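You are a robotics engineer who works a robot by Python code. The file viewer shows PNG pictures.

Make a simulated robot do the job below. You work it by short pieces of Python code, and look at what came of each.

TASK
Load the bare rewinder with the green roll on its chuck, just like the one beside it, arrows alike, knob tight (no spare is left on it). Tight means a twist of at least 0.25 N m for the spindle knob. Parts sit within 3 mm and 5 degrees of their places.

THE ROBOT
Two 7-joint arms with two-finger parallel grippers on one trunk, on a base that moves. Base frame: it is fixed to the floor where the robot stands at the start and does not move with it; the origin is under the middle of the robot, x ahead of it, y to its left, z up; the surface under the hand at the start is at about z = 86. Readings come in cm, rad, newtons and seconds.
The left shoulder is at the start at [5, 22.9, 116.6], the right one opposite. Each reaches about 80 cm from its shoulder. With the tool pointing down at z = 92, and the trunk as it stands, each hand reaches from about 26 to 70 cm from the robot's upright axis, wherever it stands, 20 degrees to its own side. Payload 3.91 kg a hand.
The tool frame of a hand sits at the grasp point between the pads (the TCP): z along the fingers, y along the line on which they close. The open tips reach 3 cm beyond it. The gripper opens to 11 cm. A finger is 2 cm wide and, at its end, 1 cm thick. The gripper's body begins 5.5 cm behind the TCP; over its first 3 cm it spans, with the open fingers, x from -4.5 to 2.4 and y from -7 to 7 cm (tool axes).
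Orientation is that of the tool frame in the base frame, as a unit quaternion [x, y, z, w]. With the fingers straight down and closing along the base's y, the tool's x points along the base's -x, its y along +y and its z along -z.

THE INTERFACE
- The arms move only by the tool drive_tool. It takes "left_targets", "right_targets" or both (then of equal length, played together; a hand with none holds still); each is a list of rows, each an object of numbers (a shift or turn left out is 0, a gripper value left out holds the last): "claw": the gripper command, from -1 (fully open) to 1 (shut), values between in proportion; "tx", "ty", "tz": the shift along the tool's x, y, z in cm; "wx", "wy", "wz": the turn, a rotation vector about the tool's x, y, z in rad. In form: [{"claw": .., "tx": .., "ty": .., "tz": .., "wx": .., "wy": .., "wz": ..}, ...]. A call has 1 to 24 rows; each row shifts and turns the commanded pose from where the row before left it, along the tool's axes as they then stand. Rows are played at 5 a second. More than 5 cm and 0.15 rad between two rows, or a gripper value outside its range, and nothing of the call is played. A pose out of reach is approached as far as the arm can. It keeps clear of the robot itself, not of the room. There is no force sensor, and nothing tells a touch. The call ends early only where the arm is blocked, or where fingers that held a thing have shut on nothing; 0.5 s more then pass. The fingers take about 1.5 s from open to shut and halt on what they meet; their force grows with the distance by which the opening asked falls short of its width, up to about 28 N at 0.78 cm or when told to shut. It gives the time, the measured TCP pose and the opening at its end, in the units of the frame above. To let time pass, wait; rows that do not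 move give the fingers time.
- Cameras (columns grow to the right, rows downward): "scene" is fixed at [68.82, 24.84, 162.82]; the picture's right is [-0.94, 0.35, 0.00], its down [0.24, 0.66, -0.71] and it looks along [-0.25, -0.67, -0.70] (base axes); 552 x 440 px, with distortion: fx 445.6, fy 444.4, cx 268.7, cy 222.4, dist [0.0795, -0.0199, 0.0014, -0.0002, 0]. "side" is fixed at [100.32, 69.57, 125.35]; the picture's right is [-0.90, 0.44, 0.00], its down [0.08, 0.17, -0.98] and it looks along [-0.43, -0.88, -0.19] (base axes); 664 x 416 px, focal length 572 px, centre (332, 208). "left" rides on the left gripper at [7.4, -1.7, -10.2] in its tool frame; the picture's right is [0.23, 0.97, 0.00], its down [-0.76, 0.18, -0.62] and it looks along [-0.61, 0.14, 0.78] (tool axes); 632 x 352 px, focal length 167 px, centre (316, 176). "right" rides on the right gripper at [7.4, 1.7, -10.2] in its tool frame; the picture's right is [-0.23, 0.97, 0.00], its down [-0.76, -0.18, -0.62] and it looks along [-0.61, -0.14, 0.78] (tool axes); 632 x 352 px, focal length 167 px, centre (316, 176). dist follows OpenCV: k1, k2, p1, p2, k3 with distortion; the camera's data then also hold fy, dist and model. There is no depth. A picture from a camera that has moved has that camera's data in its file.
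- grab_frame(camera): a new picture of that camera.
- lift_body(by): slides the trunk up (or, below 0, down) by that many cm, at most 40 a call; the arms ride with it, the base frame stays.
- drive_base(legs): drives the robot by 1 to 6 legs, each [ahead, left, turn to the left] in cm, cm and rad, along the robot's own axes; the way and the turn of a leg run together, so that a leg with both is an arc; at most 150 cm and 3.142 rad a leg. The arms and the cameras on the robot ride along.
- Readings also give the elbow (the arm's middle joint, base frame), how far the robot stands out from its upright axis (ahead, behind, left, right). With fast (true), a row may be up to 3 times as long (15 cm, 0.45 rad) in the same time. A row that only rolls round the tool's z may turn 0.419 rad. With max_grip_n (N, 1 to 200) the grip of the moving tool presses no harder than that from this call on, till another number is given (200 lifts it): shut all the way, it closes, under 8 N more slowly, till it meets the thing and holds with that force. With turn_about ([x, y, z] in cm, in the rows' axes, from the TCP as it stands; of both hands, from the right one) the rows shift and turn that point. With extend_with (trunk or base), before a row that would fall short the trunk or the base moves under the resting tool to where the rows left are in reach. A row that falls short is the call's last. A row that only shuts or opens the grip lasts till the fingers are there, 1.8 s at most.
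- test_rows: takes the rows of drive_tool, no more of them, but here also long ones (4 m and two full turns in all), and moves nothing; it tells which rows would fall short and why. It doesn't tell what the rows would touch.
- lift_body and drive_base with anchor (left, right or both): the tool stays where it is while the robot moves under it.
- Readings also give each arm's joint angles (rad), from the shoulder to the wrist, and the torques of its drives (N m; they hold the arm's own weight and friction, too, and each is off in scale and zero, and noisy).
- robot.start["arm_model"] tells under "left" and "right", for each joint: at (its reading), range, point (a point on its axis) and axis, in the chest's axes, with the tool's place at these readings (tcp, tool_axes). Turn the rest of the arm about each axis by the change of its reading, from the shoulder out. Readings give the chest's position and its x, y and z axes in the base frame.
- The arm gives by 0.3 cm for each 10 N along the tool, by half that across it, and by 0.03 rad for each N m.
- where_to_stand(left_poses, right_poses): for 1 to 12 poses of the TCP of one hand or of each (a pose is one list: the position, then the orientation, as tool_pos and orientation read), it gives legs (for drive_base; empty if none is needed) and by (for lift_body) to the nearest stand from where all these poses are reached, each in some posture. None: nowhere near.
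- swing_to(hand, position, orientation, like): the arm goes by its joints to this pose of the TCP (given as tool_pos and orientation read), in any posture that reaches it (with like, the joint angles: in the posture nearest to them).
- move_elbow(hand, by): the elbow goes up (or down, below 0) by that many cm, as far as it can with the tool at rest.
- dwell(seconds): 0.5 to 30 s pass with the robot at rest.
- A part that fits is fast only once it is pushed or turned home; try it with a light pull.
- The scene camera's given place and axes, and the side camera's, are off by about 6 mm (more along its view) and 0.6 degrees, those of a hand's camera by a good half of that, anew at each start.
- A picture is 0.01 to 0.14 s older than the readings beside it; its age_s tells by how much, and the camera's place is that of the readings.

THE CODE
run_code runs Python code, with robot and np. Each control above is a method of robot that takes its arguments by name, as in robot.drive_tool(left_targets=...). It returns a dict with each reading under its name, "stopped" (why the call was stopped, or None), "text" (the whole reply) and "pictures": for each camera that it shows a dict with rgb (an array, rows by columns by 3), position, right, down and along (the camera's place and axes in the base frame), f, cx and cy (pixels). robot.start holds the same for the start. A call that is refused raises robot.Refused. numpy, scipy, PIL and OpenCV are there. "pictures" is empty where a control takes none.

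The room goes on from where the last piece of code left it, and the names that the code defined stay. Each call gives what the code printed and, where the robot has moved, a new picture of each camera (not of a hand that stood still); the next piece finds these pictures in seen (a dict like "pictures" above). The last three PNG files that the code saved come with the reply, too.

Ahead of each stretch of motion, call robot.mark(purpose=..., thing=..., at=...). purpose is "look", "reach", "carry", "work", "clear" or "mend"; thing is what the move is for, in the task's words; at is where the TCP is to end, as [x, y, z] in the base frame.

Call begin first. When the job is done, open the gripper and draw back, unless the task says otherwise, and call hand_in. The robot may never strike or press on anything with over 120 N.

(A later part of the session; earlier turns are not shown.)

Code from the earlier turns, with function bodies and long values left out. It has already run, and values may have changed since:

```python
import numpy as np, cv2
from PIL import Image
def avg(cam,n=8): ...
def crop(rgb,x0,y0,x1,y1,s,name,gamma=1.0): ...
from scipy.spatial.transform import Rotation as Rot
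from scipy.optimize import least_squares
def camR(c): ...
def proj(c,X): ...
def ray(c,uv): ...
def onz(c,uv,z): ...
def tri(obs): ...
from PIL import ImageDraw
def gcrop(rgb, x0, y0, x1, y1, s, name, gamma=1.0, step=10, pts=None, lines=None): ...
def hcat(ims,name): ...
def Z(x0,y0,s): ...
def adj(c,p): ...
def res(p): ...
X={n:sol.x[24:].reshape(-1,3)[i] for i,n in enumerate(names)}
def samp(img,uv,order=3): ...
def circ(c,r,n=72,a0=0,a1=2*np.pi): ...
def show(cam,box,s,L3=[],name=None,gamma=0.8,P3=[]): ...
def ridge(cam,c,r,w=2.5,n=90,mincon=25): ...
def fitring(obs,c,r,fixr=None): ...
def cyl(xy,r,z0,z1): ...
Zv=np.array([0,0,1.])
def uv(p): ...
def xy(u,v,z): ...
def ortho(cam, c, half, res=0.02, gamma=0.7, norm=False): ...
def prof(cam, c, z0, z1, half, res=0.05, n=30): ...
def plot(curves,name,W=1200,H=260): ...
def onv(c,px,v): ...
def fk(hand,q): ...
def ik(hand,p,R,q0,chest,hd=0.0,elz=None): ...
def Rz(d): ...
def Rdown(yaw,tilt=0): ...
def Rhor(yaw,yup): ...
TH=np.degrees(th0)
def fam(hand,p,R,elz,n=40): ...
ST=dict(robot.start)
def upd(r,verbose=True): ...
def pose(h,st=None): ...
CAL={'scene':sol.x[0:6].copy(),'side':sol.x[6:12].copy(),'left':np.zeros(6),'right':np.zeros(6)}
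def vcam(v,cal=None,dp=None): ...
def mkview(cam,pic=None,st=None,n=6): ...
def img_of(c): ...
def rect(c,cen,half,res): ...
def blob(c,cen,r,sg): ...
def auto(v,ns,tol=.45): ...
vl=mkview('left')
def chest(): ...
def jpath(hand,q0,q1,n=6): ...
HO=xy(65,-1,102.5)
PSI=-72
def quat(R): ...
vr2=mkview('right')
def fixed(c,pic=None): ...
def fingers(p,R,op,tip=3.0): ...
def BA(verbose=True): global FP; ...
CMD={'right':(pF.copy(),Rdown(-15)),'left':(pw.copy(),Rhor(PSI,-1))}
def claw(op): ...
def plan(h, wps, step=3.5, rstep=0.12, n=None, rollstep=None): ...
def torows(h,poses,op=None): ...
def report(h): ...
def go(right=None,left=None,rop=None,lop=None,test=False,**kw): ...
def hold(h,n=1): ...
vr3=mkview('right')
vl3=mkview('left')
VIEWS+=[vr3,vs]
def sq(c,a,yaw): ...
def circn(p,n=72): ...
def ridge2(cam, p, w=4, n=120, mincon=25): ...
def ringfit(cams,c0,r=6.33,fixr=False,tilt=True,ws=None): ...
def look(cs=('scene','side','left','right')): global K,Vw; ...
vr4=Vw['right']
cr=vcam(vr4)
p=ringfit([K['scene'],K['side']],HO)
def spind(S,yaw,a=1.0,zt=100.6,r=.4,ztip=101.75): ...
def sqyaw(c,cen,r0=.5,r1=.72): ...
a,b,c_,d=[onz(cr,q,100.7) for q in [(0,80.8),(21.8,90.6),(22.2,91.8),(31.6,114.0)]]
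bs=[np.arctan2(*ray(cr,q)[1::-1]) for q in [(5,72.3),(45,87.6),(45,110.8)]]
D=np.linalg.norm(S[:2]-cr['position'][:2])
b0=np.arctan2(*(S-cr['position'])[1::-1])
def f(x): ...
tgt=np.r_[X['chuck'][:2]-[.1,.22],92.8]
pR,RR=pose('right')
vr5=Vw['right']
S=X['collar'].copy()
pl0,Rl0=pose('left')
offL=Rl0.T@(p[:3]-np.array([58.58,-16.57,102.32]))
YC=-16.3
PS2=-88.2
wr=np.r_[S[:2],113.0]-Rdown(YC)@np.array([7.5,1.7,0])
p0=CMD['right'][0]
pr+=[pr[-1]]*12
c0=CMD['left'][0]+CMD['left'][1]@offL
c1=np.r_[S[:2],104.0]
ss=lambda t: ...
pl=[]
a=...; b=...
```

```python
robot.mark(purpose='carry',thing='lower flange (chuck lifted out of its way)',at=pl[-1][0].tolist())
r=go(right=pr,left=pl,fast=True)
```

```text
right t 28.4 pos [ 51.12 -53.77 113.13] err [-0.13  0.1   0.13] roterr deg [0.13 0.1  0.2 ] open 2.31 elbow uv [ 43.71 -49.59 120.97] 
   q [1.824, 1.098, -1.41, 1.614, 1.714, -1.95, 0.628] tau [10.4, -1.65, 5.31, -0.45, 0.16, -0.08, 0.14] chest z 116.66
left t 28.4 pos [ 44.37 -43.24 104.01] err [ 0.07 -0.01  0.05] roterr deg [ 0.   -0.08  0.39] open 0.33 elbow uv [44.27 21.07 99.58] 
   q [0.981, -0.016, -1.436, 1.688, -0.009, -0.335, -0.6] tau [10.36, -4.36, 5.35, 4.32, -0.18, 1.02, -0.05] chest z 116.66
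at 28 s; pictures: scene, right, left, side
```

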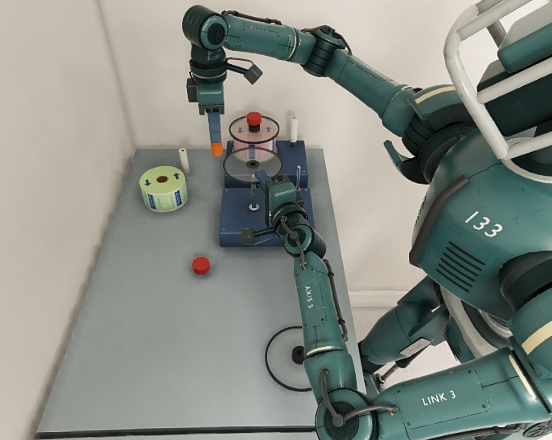

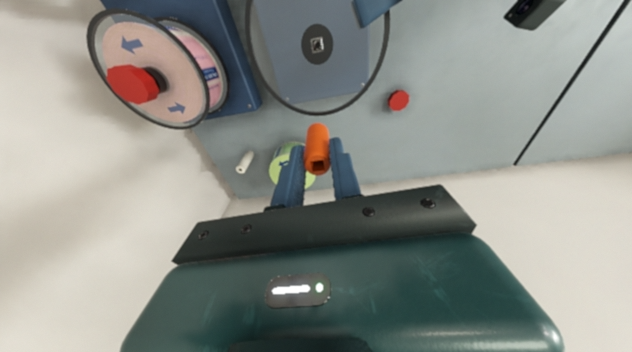

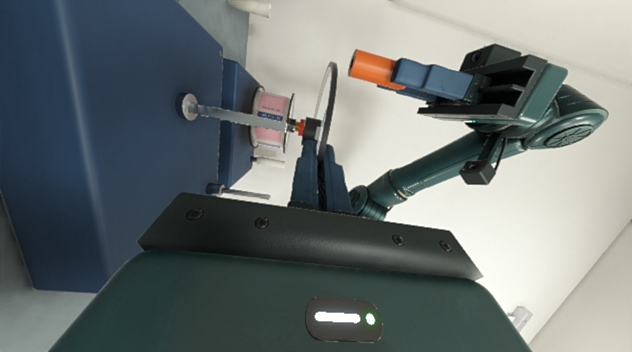

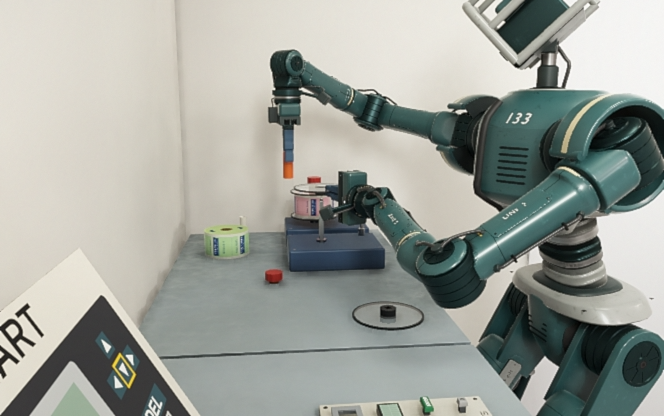

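```python
q=np.array(ST['left_joint angles'])
for ez in (99.6,104,108,112):
    for k in range(6): q,e,el=ik('left',*CMD['left'],q,*chest(),elz=ez)
    q2,e2,el2=ik('left',CMD['left'][0]-[0,0,10.6],CMD['left'][1],q,*chest()); print(q,uv(el),'->',q2,uv(el2))
r=upd(robot.move_elbow(hand='left',by=12),False); report('left'); print(r['stopped'])
look()
hcat([ortho(K['right'],np.r_[S[:2],104.2],2,.005,.6),show(K['left'],(260,95,340,160),9,spind(S,TH,.94,100.7),gamma=.6)],'a.png')
```

```text
[ 0.98 -0.02 -1.44  1.68 -0.01 -0.33 -0.6 ] [44.61 21.32 99.6 ] -> [ 0.7  -0.03 -1.4   1.48 -0.17 -0.09 -0.72] [38.99 20.18 93.16]
[ 1.15 -0.01 -1.6   1.68 -0.35 -0.36 -0.07] [ 46.99  21.92 104.  ] -> [ 0.75 -0.02 -1.46  1.48 -0.62 -0.11 -0.21] [40.07 20.54 94.14]
[ 1.3  -0.02 -1.73  1.68 -0.55 -0.43  0.28] [ 48.46  21.73 108.  ] -> [ 0.85 -0.01 -1.57  1.48 -1.   -0.19  0.29] [42.11 20.98 96.29]
[ 1.44 -0.05 -1.86  1.68 -0.66 -0.51  0.55] [ 49.37  20.92 112.  ] -> [ 1.19 -0.08 -1.95  1.48 -1.11 -0.51  0.81] [ 47.29  19.76 104.6 ]
left t 30.0 pos [ 44.4  -43.23 104.01] err [ 0.1  -0.    0.05] roterr deg [ 0.   -0.16  0.31] open 0.33 elbow uv [ 49.34  21.07 111.37] 
   q [1.417, -0.045, -1.843, 1.686, -0.649, -0.504, 0.515] tau [10.37, -0.64, 6.81, 0.99, -0.32, -0.5, -0.1] chest z 116.79
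None
at 30 s; pictures: scene, side, a.png
```

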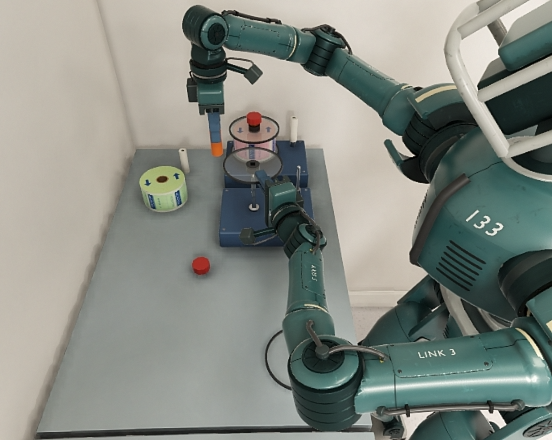

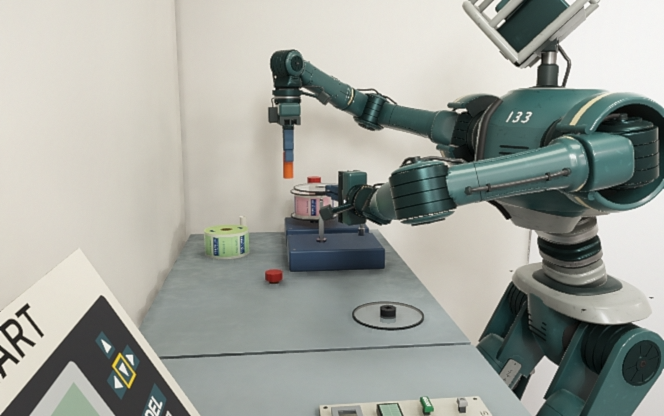

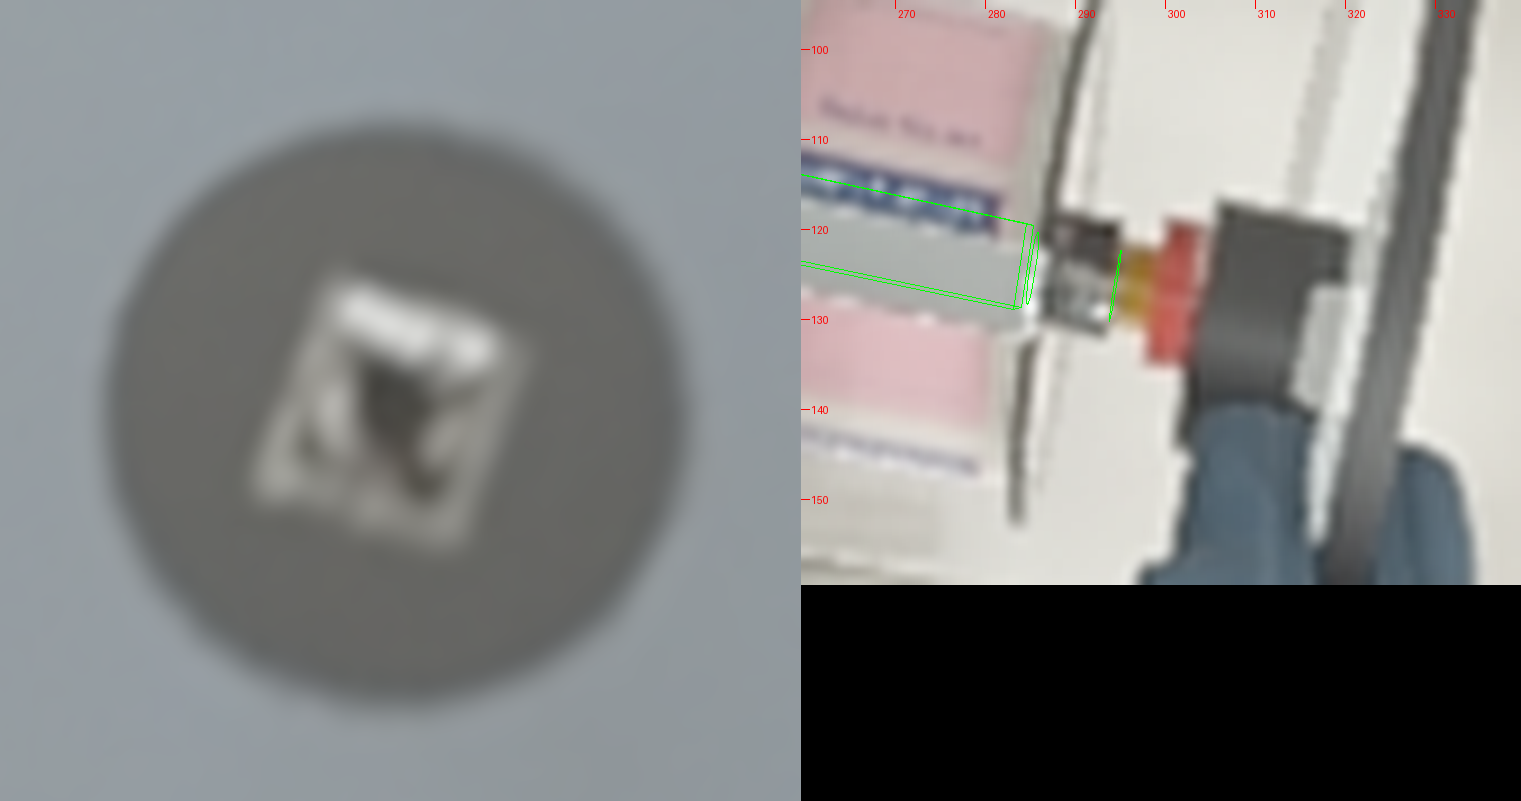

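```python
pL,RL=pose('left'); hc=pL+RL@offL; print(hc,S,K['right']['position'],K['left']['position'], RL.T@(Vw['left']['pic']['position']-pL))
def elev(c,cen,half,z0,z1,res=.01,gamma=.6,marks=()):
    # upright view on the vertical plane through cen, facing the camera
    d=np.r_[cen[:2]-c['position'][:2],0]; d/=np.linalg.norm(d); s=np.cross(d,Zv)
    t=np.arange(-half,half+1e-9,res); z=np.arange(z1,z0,-res); gt,gz=np.meshgrid(t,z)
    q=proj(c,(np.r_[cen[:2],0]+gt[...,None]*s+gz[...,None]*Zv).reshape(-1,3)); img=img_of(c)
    o=np.stack([samp(img[...,k],q) for k in range(3)],-1).reshape(len(z),len(t),3)
    im=Image.fromarray((255*(np.clip(o,0,255)/255)**gamma).astype(np.uint8)); dr=ImageDraw.Draw(im)
    for m in marks:
        for sg in(1,-1):
            x=(sg*m+half)/res
            for y in range(0,len(z),12): dr.line([(x,y),(x,y+3)],fill=(0,255,0))
    for zz in np.arange(np.ceil(z0),z1): dr.line([(0,(z1-zz)/res),(10,(z1-zz)/res)],fill='red'); dr.text((12,(z1-zz)/res-5),'%d'%zz,fill='red')
    dr.text((60,2),'right=%s'%np.round(s[:2],2),fill='red')
    return im
hcat([elev(K['left'],S,2.5,97,105.5,marks=(.47,1.48)),elev(K['left'],S,2.5,89.5,98,marks=(.47,1.25)),elev(K['side'],S,2.5,97,105.5,marks=(.47,1.48))],'a.png')
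show(K['right'],(80,0,420,190),4,spind(S,TH,.94,100.7),'b.png',P3=[X[n] for n in('C','D','C2','knob','white','knobM')])
```

```text
[ 44.66 -50.14 104.05] [ 44.53 -50.14  91.52] [ 44.38 -50.14 123.62] [ 51.03 -33.18 102.3 ] [  7.19  -1.72 -10.14]
at 30 s; pictures: a.png, b.png
```

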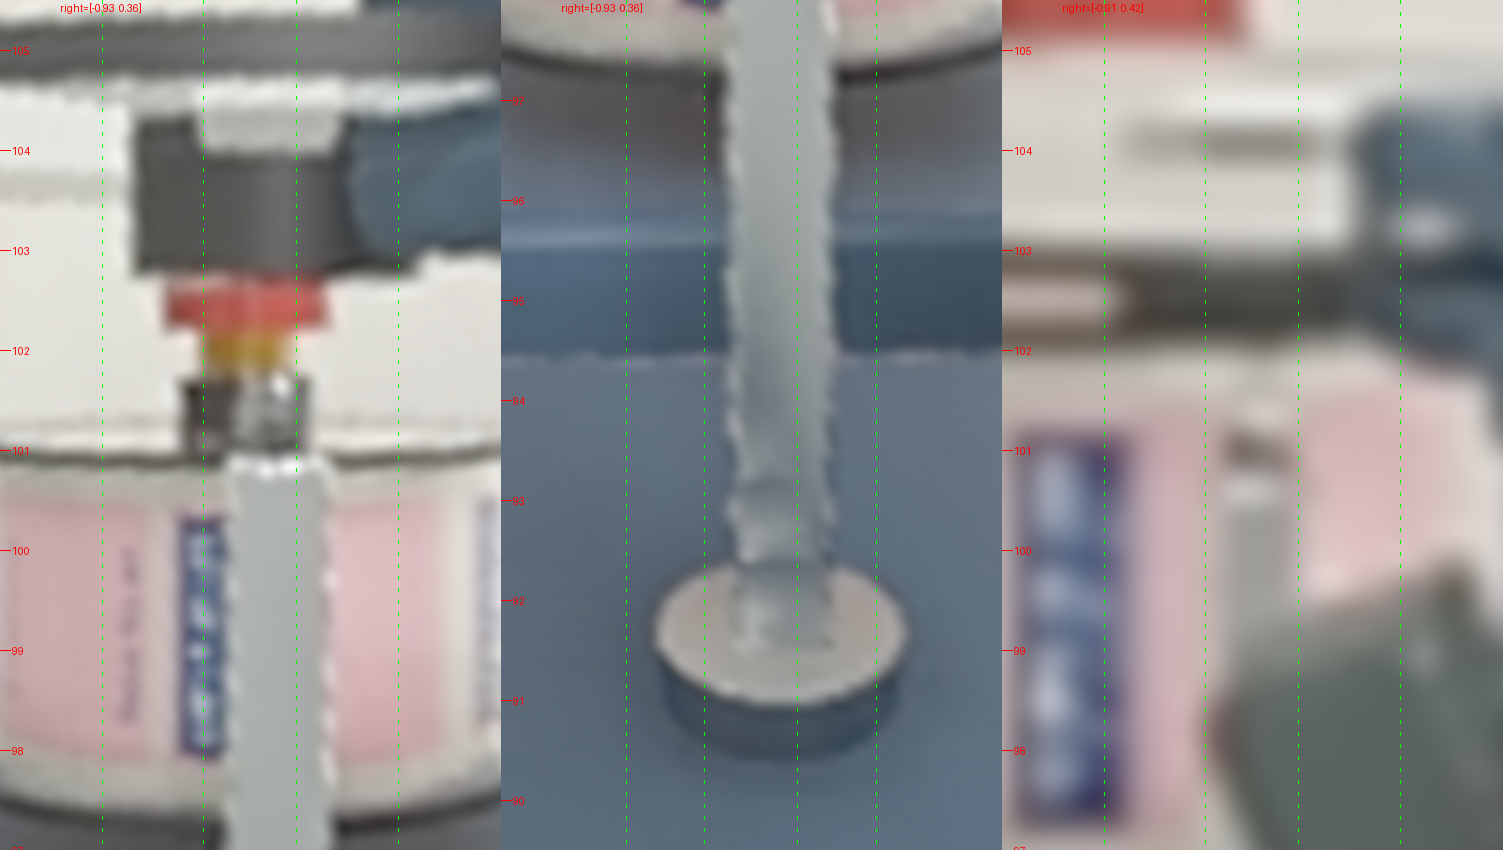

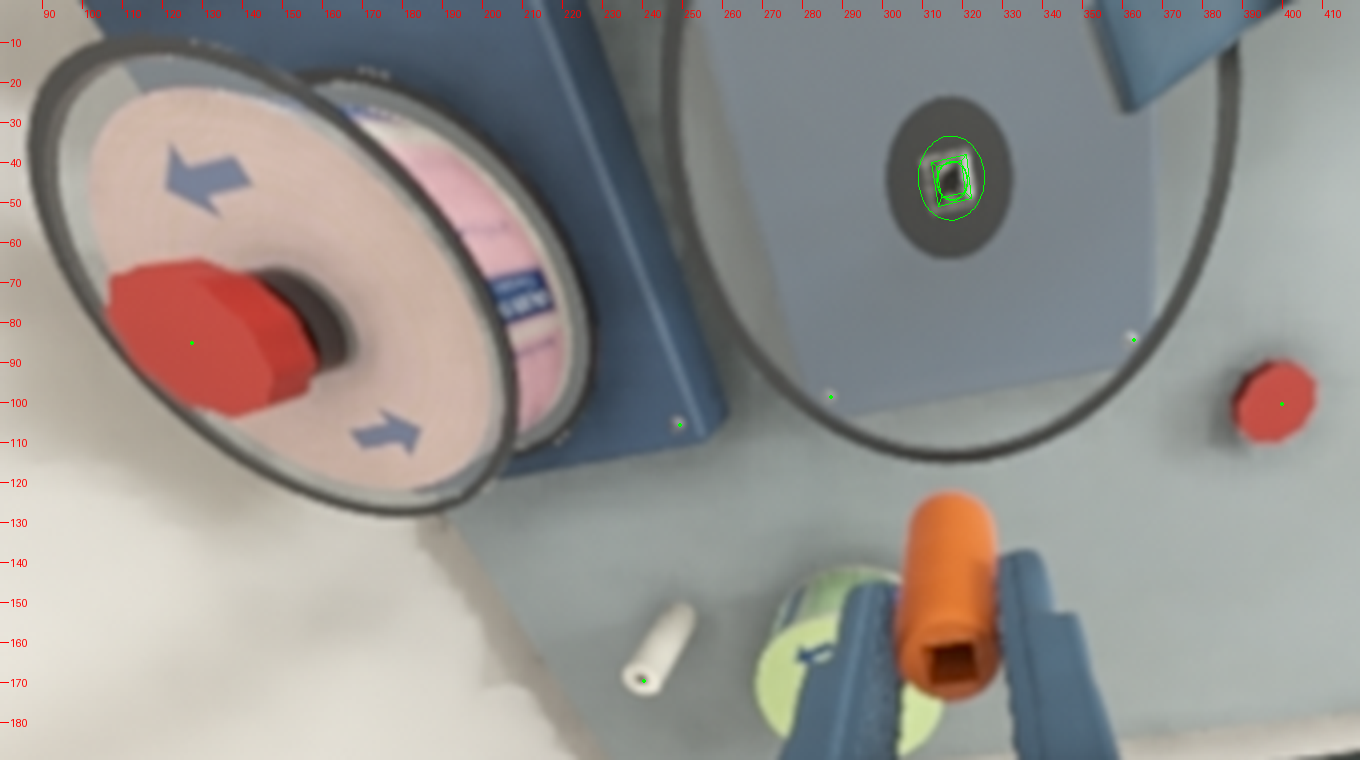

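```python
vr6=Vw['right']; auto(vr6,['D','C2','white'],.5); VIEWS.append(vr6)
def mv(h,d,step=1.0,n=None,R=None,**kw):
    ps=plan(h,[(CMD[h][0]+np.array(d,float),CMD[h][1] if R is None else R)],step=step,n=n); return go(**{h:ps},**kw)
robot.mark(purpose='carry',thing='lower flange',at=(CMD['left'][0]*[1,1,0]+[0,.1,93.3]).tolist())
r=mv('left',[0,.1,-1.25],n=3)
look()
hcat([ortho(K['right'],np.r_[S[:2],103.0],2,.005,.6),elev(K['left'],S,2.5,97,105.5,marks=(.47,1.48))],'a.png')
```

```text
left t 30.9 pos [ 44.38 -43.24 102.74] err [ 0.08 -0.11  0.03] roterr deg [ 0.   -0.08  0.39] open 0.33 elbow uv [ 49.13  21.   110.89] 
   q [1.396, -0.047, -1.857, 1.67, -0.695, -0.506, 0.541] tau [10.39, 0.42, 6.55, 1.78, -0.37, -0.66, -0.06] chest z 116.56
at 31 s; pictures: scene, left, side, a.png
```

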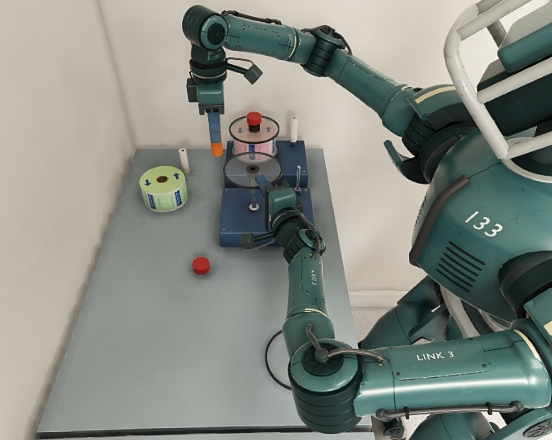

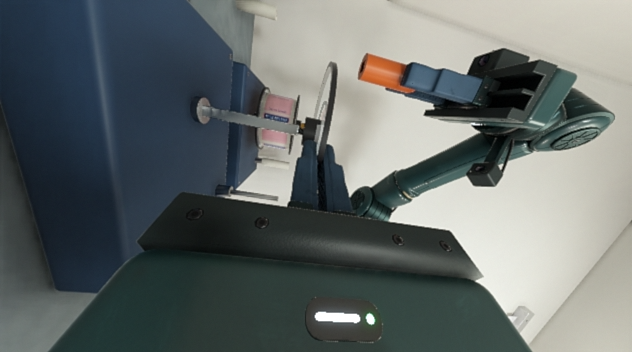

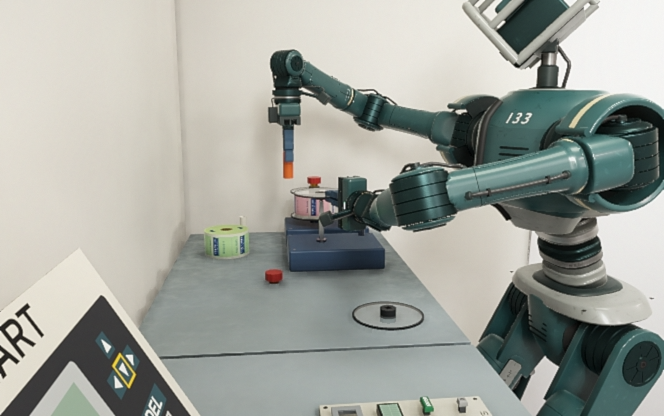

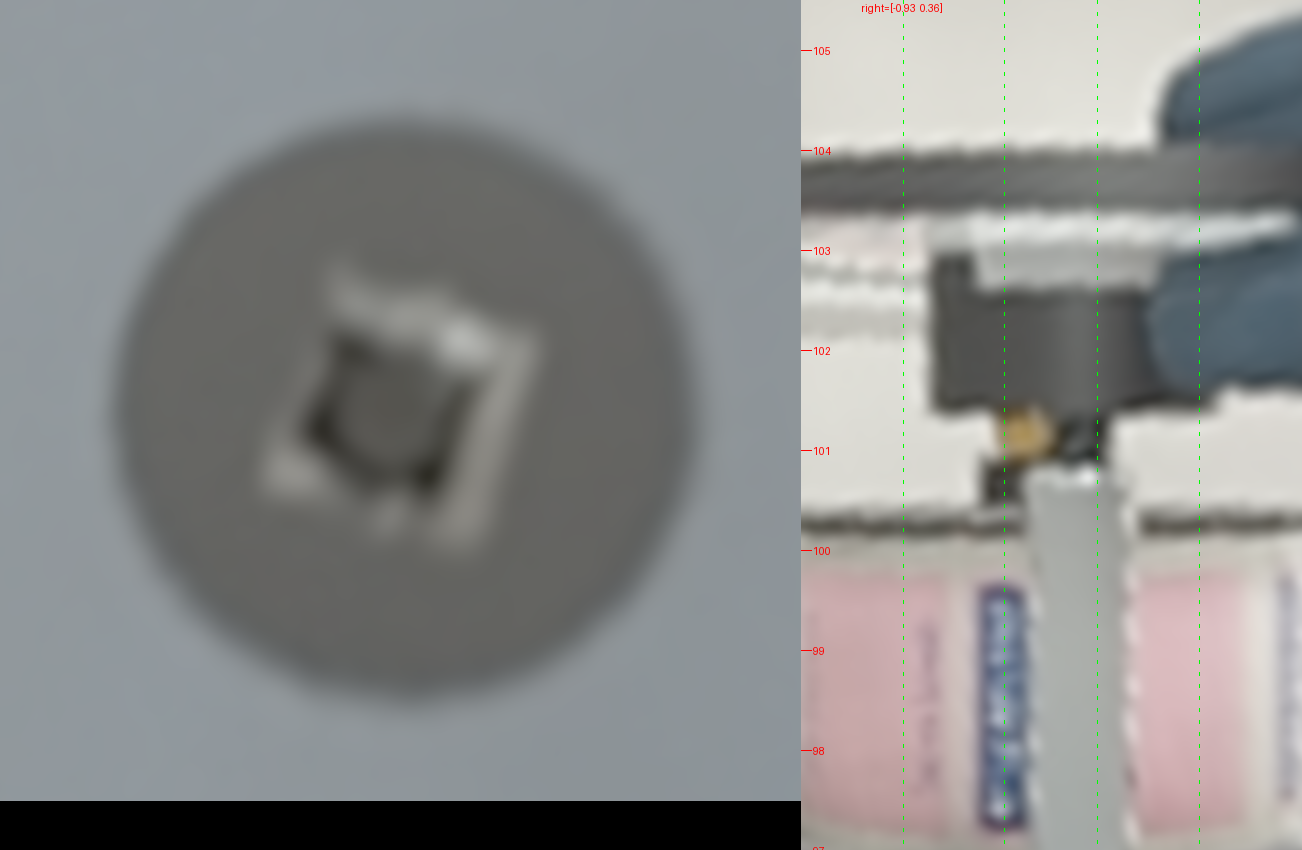

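```python
ref=img_of(K['left']).copy()
r=mv('left',[-.04,.02,-1.2],n=3)
look()
print(np.abs(img_of(K['left'])-ref)[60:100,326:340].mean())
hcat([ortho(K['right'],np.r_[S[:2],101.8],2,.005,.6),elev(K['left'],S,2.5,97,105.5,marks=(.47,1.48))],'a.png')
```

```text
left t 31.8 pos [ 44.24 -43.28 101.57] err [-0.02 -0.17  0.06] roterr deg [ 0.   -0.08  0.39] open 0.33 elbow uv [ 48.64  20.86 109.35] 
   q [1.358, -0.049, -1.859, 1.655, -0.731, -0.499, 0.543] tau [10.31, -0.79, 6.66, 1.86, -0.33, -0.62, -0.05] chest z 116.56
1.2501984126984125
at 32 s; pictures: scene, left, side, a.png
```

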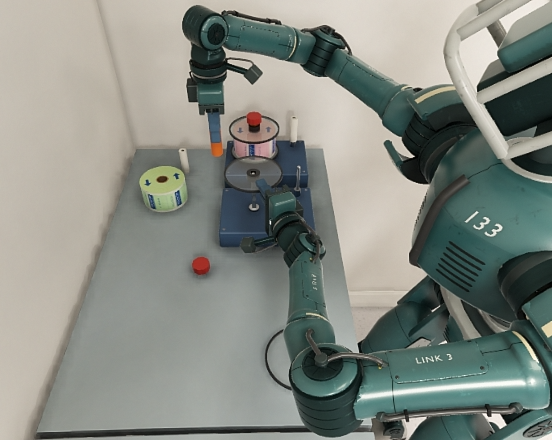

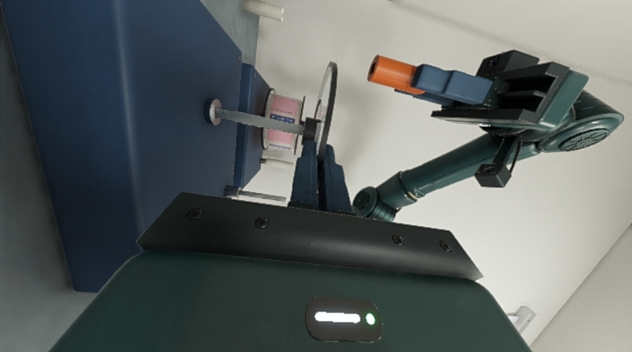

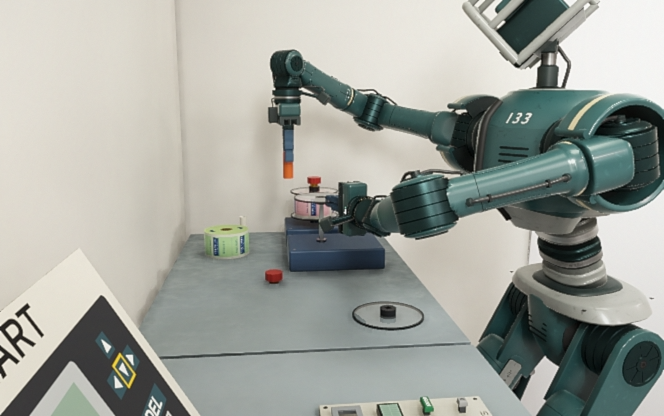

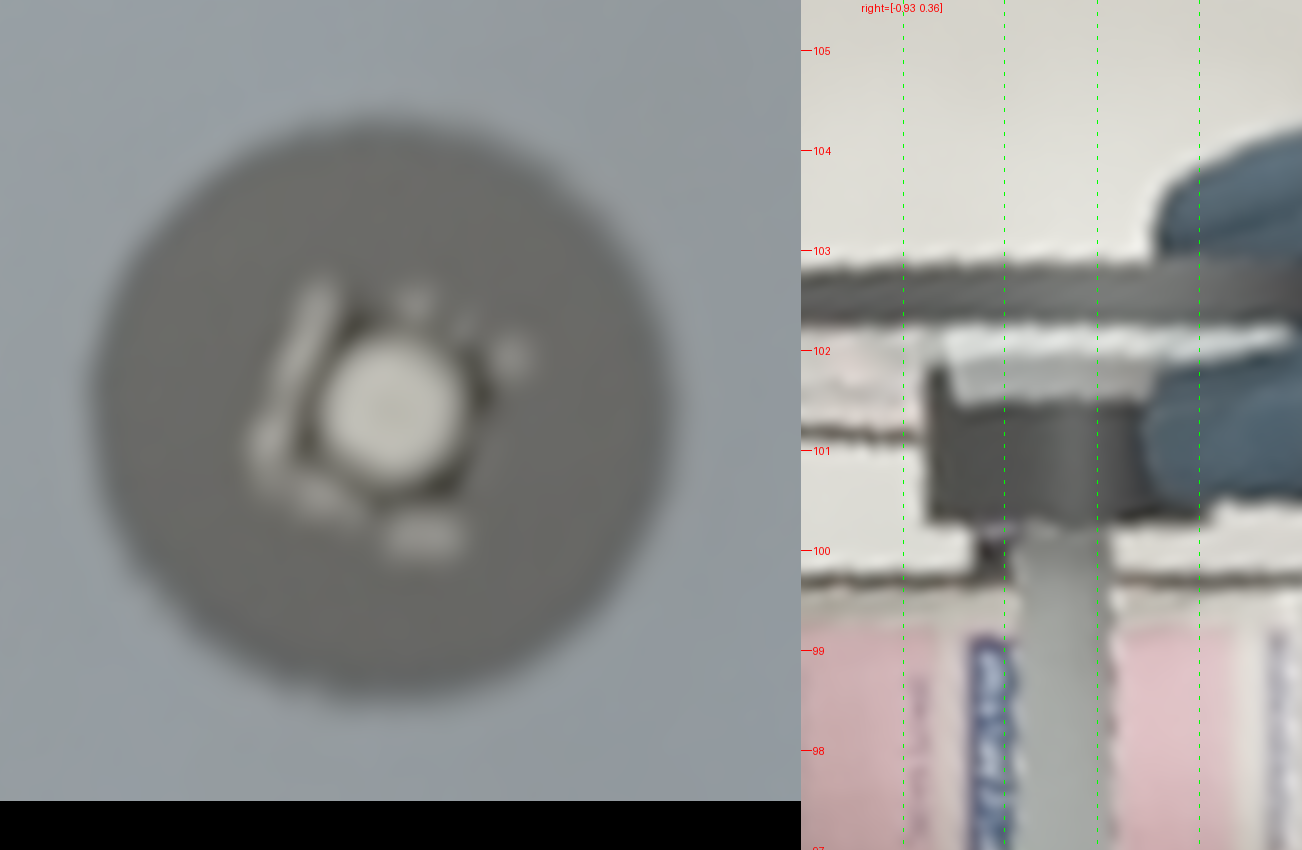

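```python
r=mv('left',[.03,0,-5.2],step=1.0)
look()
print(np.abs(img_of(K['left'])-ref)[60:100,326:340].mean())
hcat([ortho(K['right'],np.r_[S[:2],96.5],2,.007,.6),elev(K['left'],S,4,89.5,98,marks=(.47,1.48))],'a.png')
gcrop(img_of(K['side']),280,190,480,340,6,'b.png',.7)
```

```text
left t 33.6 pos [ 44.25 -43.05  96.24] err [-0.04  0.06 -0.07] roterr deg [ 0.   -0.24  0.06] open 0.33 elbow uv [ 47.06  20.77 104.4 ] 
   q [1.192, -0.044, -1.859, 1.555, -0.96, -0.452, 0.618] tau [9.64, -3.21, 5.28, 3.4, -0.32, -0.33, -0.09] chest z 116.57
6.672222222222222
at 34 s; pictures: scene, left, side, a.png, b.png
```

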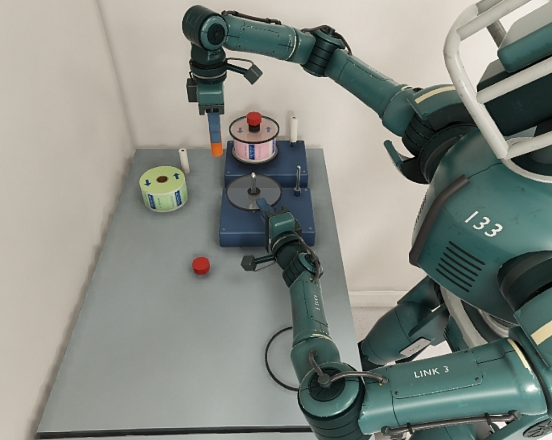

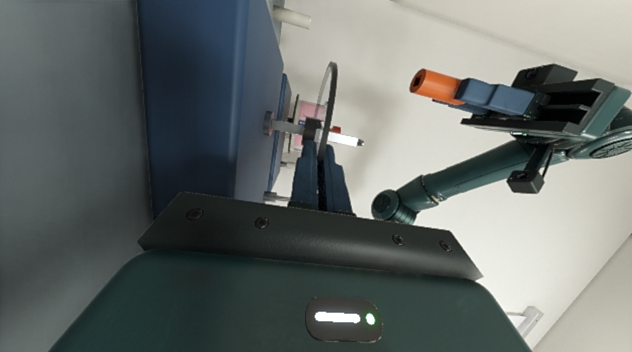

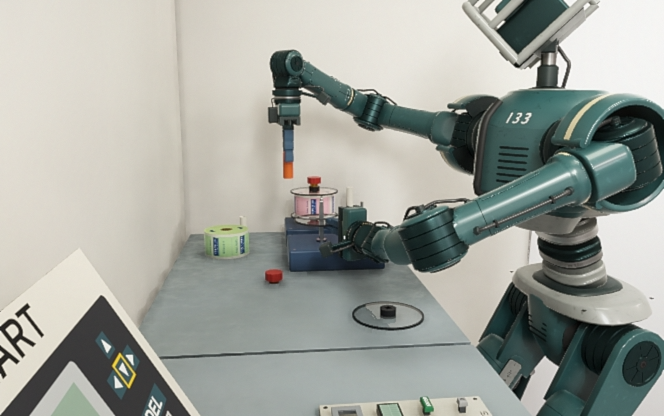

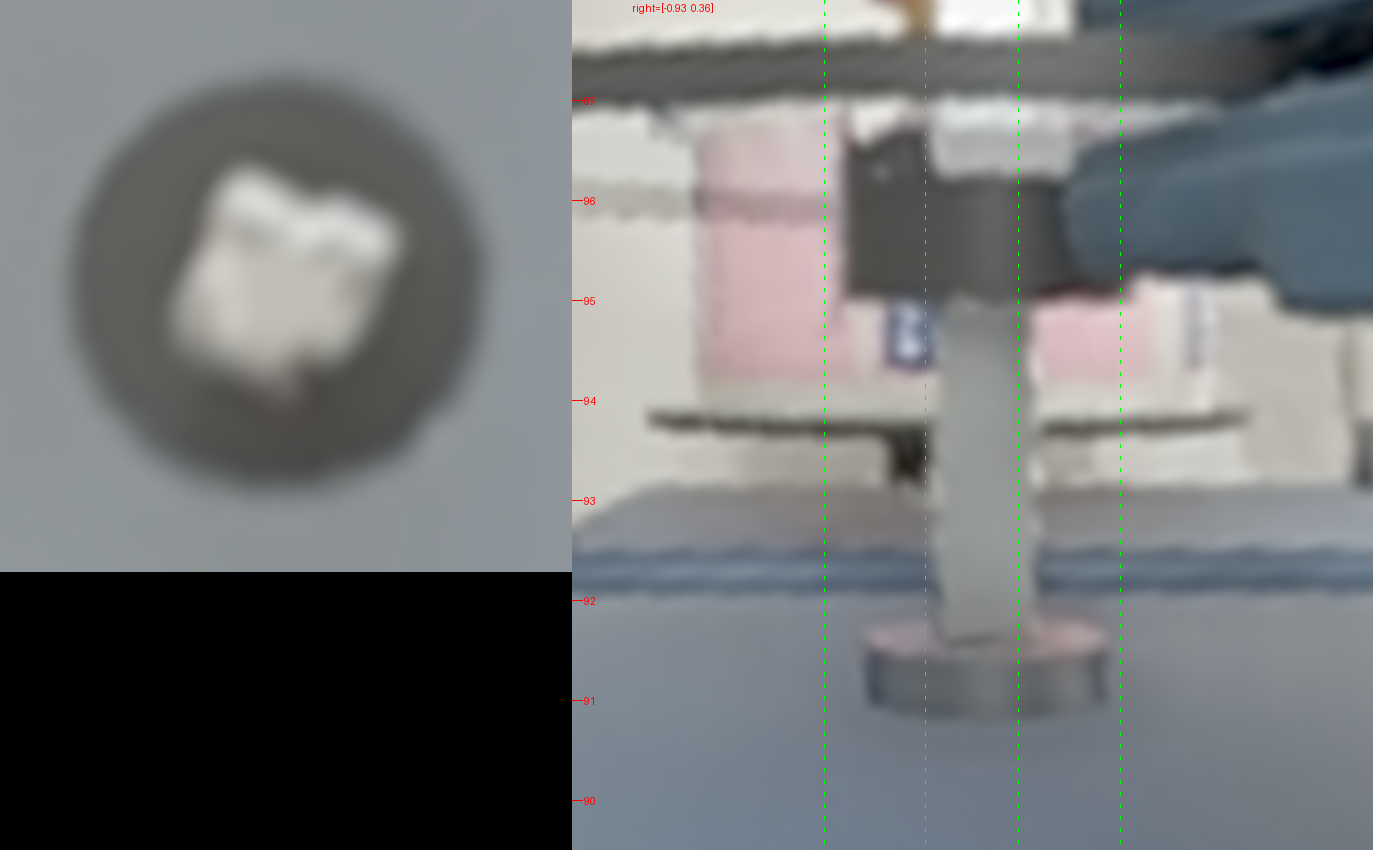

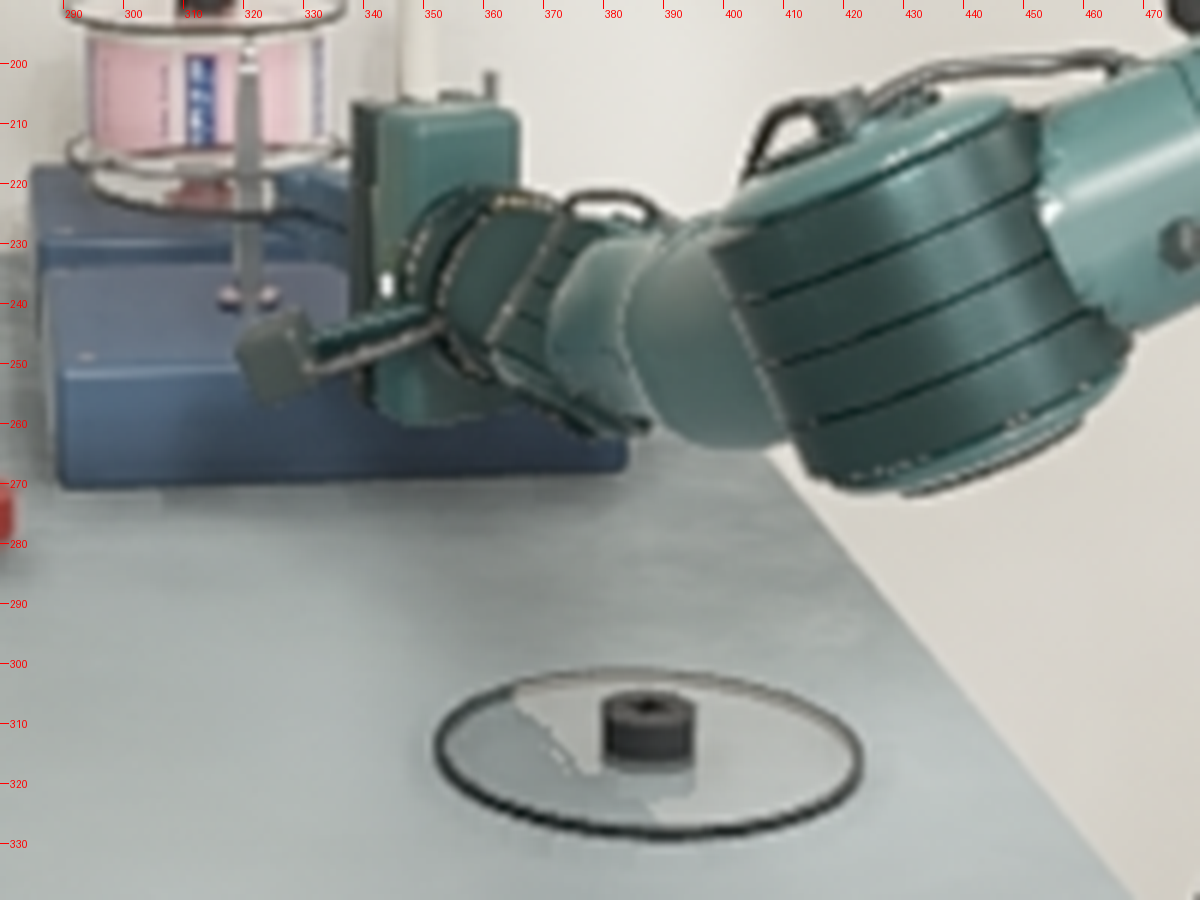

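```python
r=mv('left',[0,-.05,-2.85],step=1.0)
robot.mark(purpose='clear',thing='lower flange',at=xy(46,24,106).tolist())
r=go(left=hold('left'),lop=1.5)
look()
elev(K['left'],S,7,89.5,96,marks=(.47,1.48)).save('a.png')
gcrop(img_of(K['side']),280,190,420,290,8,'b.png',.7)
```

```text
left t 34.8 pos [ 44.22 -43.25  93.34] err [-0.07 -0.09 -0.12] roterr deg [ 0.   -0.08  0.06] open 0.33 elbow uv [ 46.28  20.59 102.04] 
   q [1.096, -0.047, -1.841, 1.484, -1.115, -0.415, 0.688] tau [9.2, -3.88, 5.41, 3.48, -0.39, -0.23, 0.0] chest z 116.57
left t 35.3 pos [ 44.21 -43.34  93.33] err [-0.08 -0.18 -0.13] roterr deg [ 0.   -0.08  0.06] open 1.54 elbow uv [ 46.02  20.3  102.26] 
   q [1.094, -0.051, -1.841, 1.48, -1.117, -0.415, 0.689] tau [9.94, -2.9, 5.9, 2.88, -0.28, -0.57, -0.05] chest z 116.57
at 35 s; pictures: scene, left, side, a.png, b.png
```

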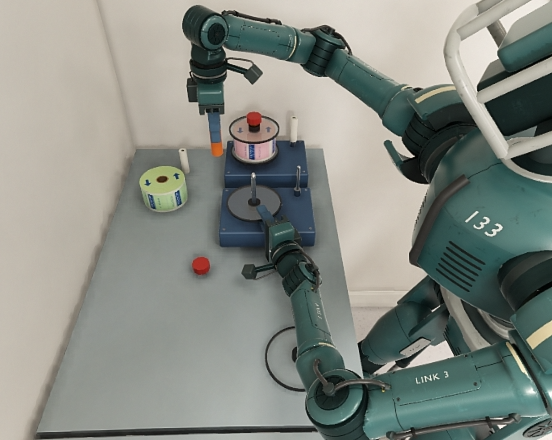

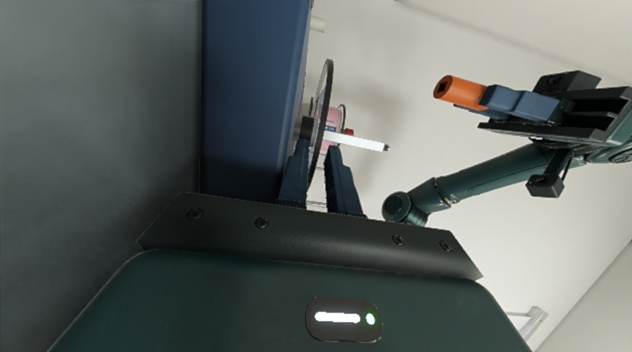

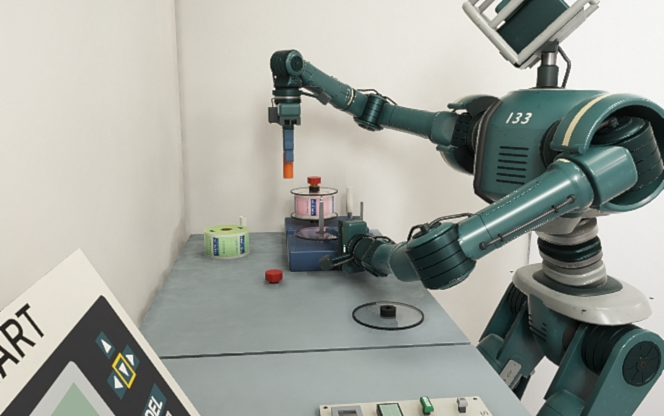

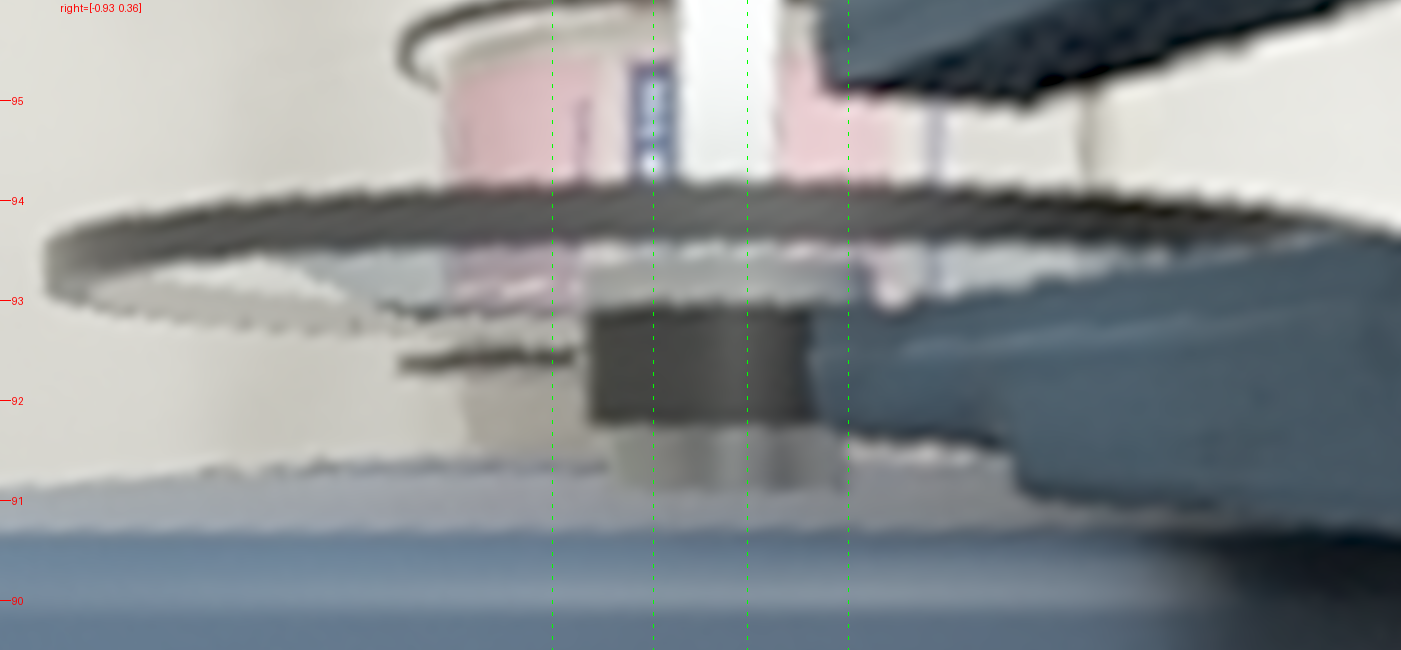

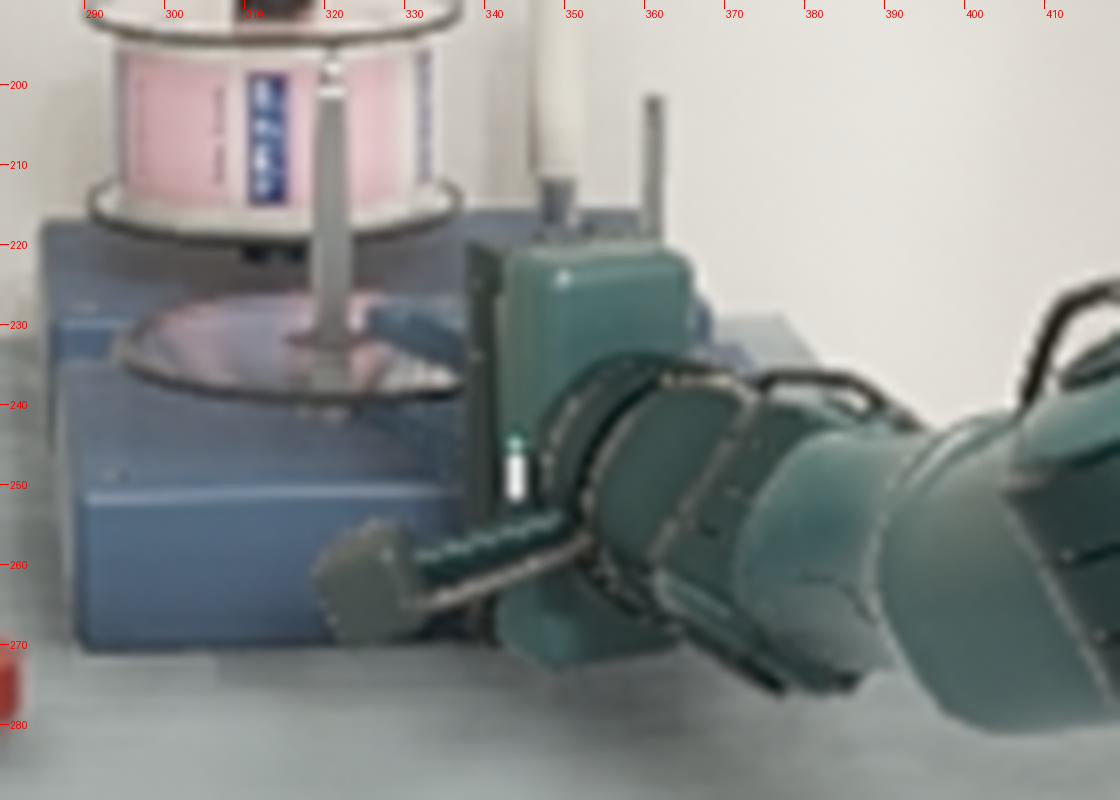

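```python
def toolcam(h,pic):
    # camera expressed in the tool frame, free of pose noise
    s=1 if h=='right' else -1; v0=VIEWS[3] if h=='right' else VIEWS[2]
    vs=[v for v in VIEWS if v['cam']==h]; Rm=Rot.from_matrix([camR(v['pic'])@v['tR'] for v in vs]).mean().as_matrix()
    c=dict(pic); c['position']=np.array([7.4,1.7*s,-10.2]); c['right'],c['down'],c['along']=Rm
    return adj(c,CAL[h])
for h in('left','right'): print(h,np.array([v['tR'].T@(v['pic']['position']-v['tp']) for v in VIEWS if v['cam']==h]))
tc=toolcam('right',Vw['right']['pic']); b=blob(tc,[0,0,.7],.9,-1); print('chuck top in tool',b[1],sqyaw(tc,b[1],.45,.68))
pR,RR=pose('right'); print(pR,CMD['right'][0])
hcat([elev(K['left'],pR,2.5,104,114,marks=(1.2,)),elev(K['side'],pR,2.5,104,114,marks=(1.2,))],'b.png')
pl0,Rl0=CMD['left']; back=-Rl0[:,2]
pl=plan('left',[(pl0+3.6*back,Rl0)],n=4)
CM=CMD['left']; CMD['left']=pl[-1]
pl+=plan('left',[(pl0+9*back+[0,0,5],Rl0),(xy(46,24,107),Rhor(-72,1))]); CMD['left']=CM
tg=np.r_[S[:2],109.4]-Rdown(YC)@np.r_[b[1][:2],0]+[.08,-.1,0]
pr=plan('right',[(tg+[1,-.5,1.2],Rdown(YC)),(tg,Rdown(YC))],n=8); pr=hold('right',len(pl)-8)+pr
go(right=pr,left=pl,test=True); print(len(pl))
robot.mark(purpose='carry',thing='chuck (left hand draws back)',at=[tg[0],tg[1],100.1])
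r=go(right=pr,left=pl)
```

```text
left [[  7.4   -1.78 -10.18]
 [  7.43  -1.78 -10.21]
 [  7.39  -1.72 -10.22]
 [  7.26  -1.73 -10.25]]
right [[  7.46   1.75 -10.28]
 [  7.33   1.68 -10.15]
 [  7.27   1.67 -10.29]
 [  7.39   1.63 -10.32]
 [  7.6    1.6  -10.34]
 [  7.39   1.64 -10.28]
 [  7.37   1.6  -10.23]]
chuck top in tool [-0.11  0.12  0.7 ] 6.110792516734534
[ 51.1  -53.78 113.13] [ 51.25 -53.87 113.  ]
left hand would fall short: row 15, 16, 17 (row 15: joint 4 at its end (1 is at the shoulder); short by 1.6 cm and 0.017 rad; another posture of the arm reaches the last pose; with extend_with the robot looks for a place from which the rows are in reach)
21
right t 38.9 pos [ 49.48 -52.92 112.87] err [ 5.02 -2.6   3.47] roterr deg [0.13 0.1  0.2 ] open 2.31 elbow uv [ 42.36 -50.16 120.65] 
   q [1.82, 1.14, -1.401, 1.702, 1.738, -1.946, 0.677] tau [9.67, -2.31, 5.29, -0.83, 0.1, -0.13, 0.13] chest z 116.58
left t 38.9 pos [ 46.58 -11.91 105.09] err [ -4.82 -18.96  -1.91] roterr deg [-0.24 -0.04 -6.8 ] open 1.54 elbow uv [ 30.51  48.66 112.87] 
   q [1.398, 1.084, -1.958, 2.512, -1.101, -0.412, 0.648] tau [6.12, 1.4, 3.87, 2.89, -0.32, -0.71, -0.02] chest z 116.58
at 39 s; pictures: scene, right, left, side, b.png
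```

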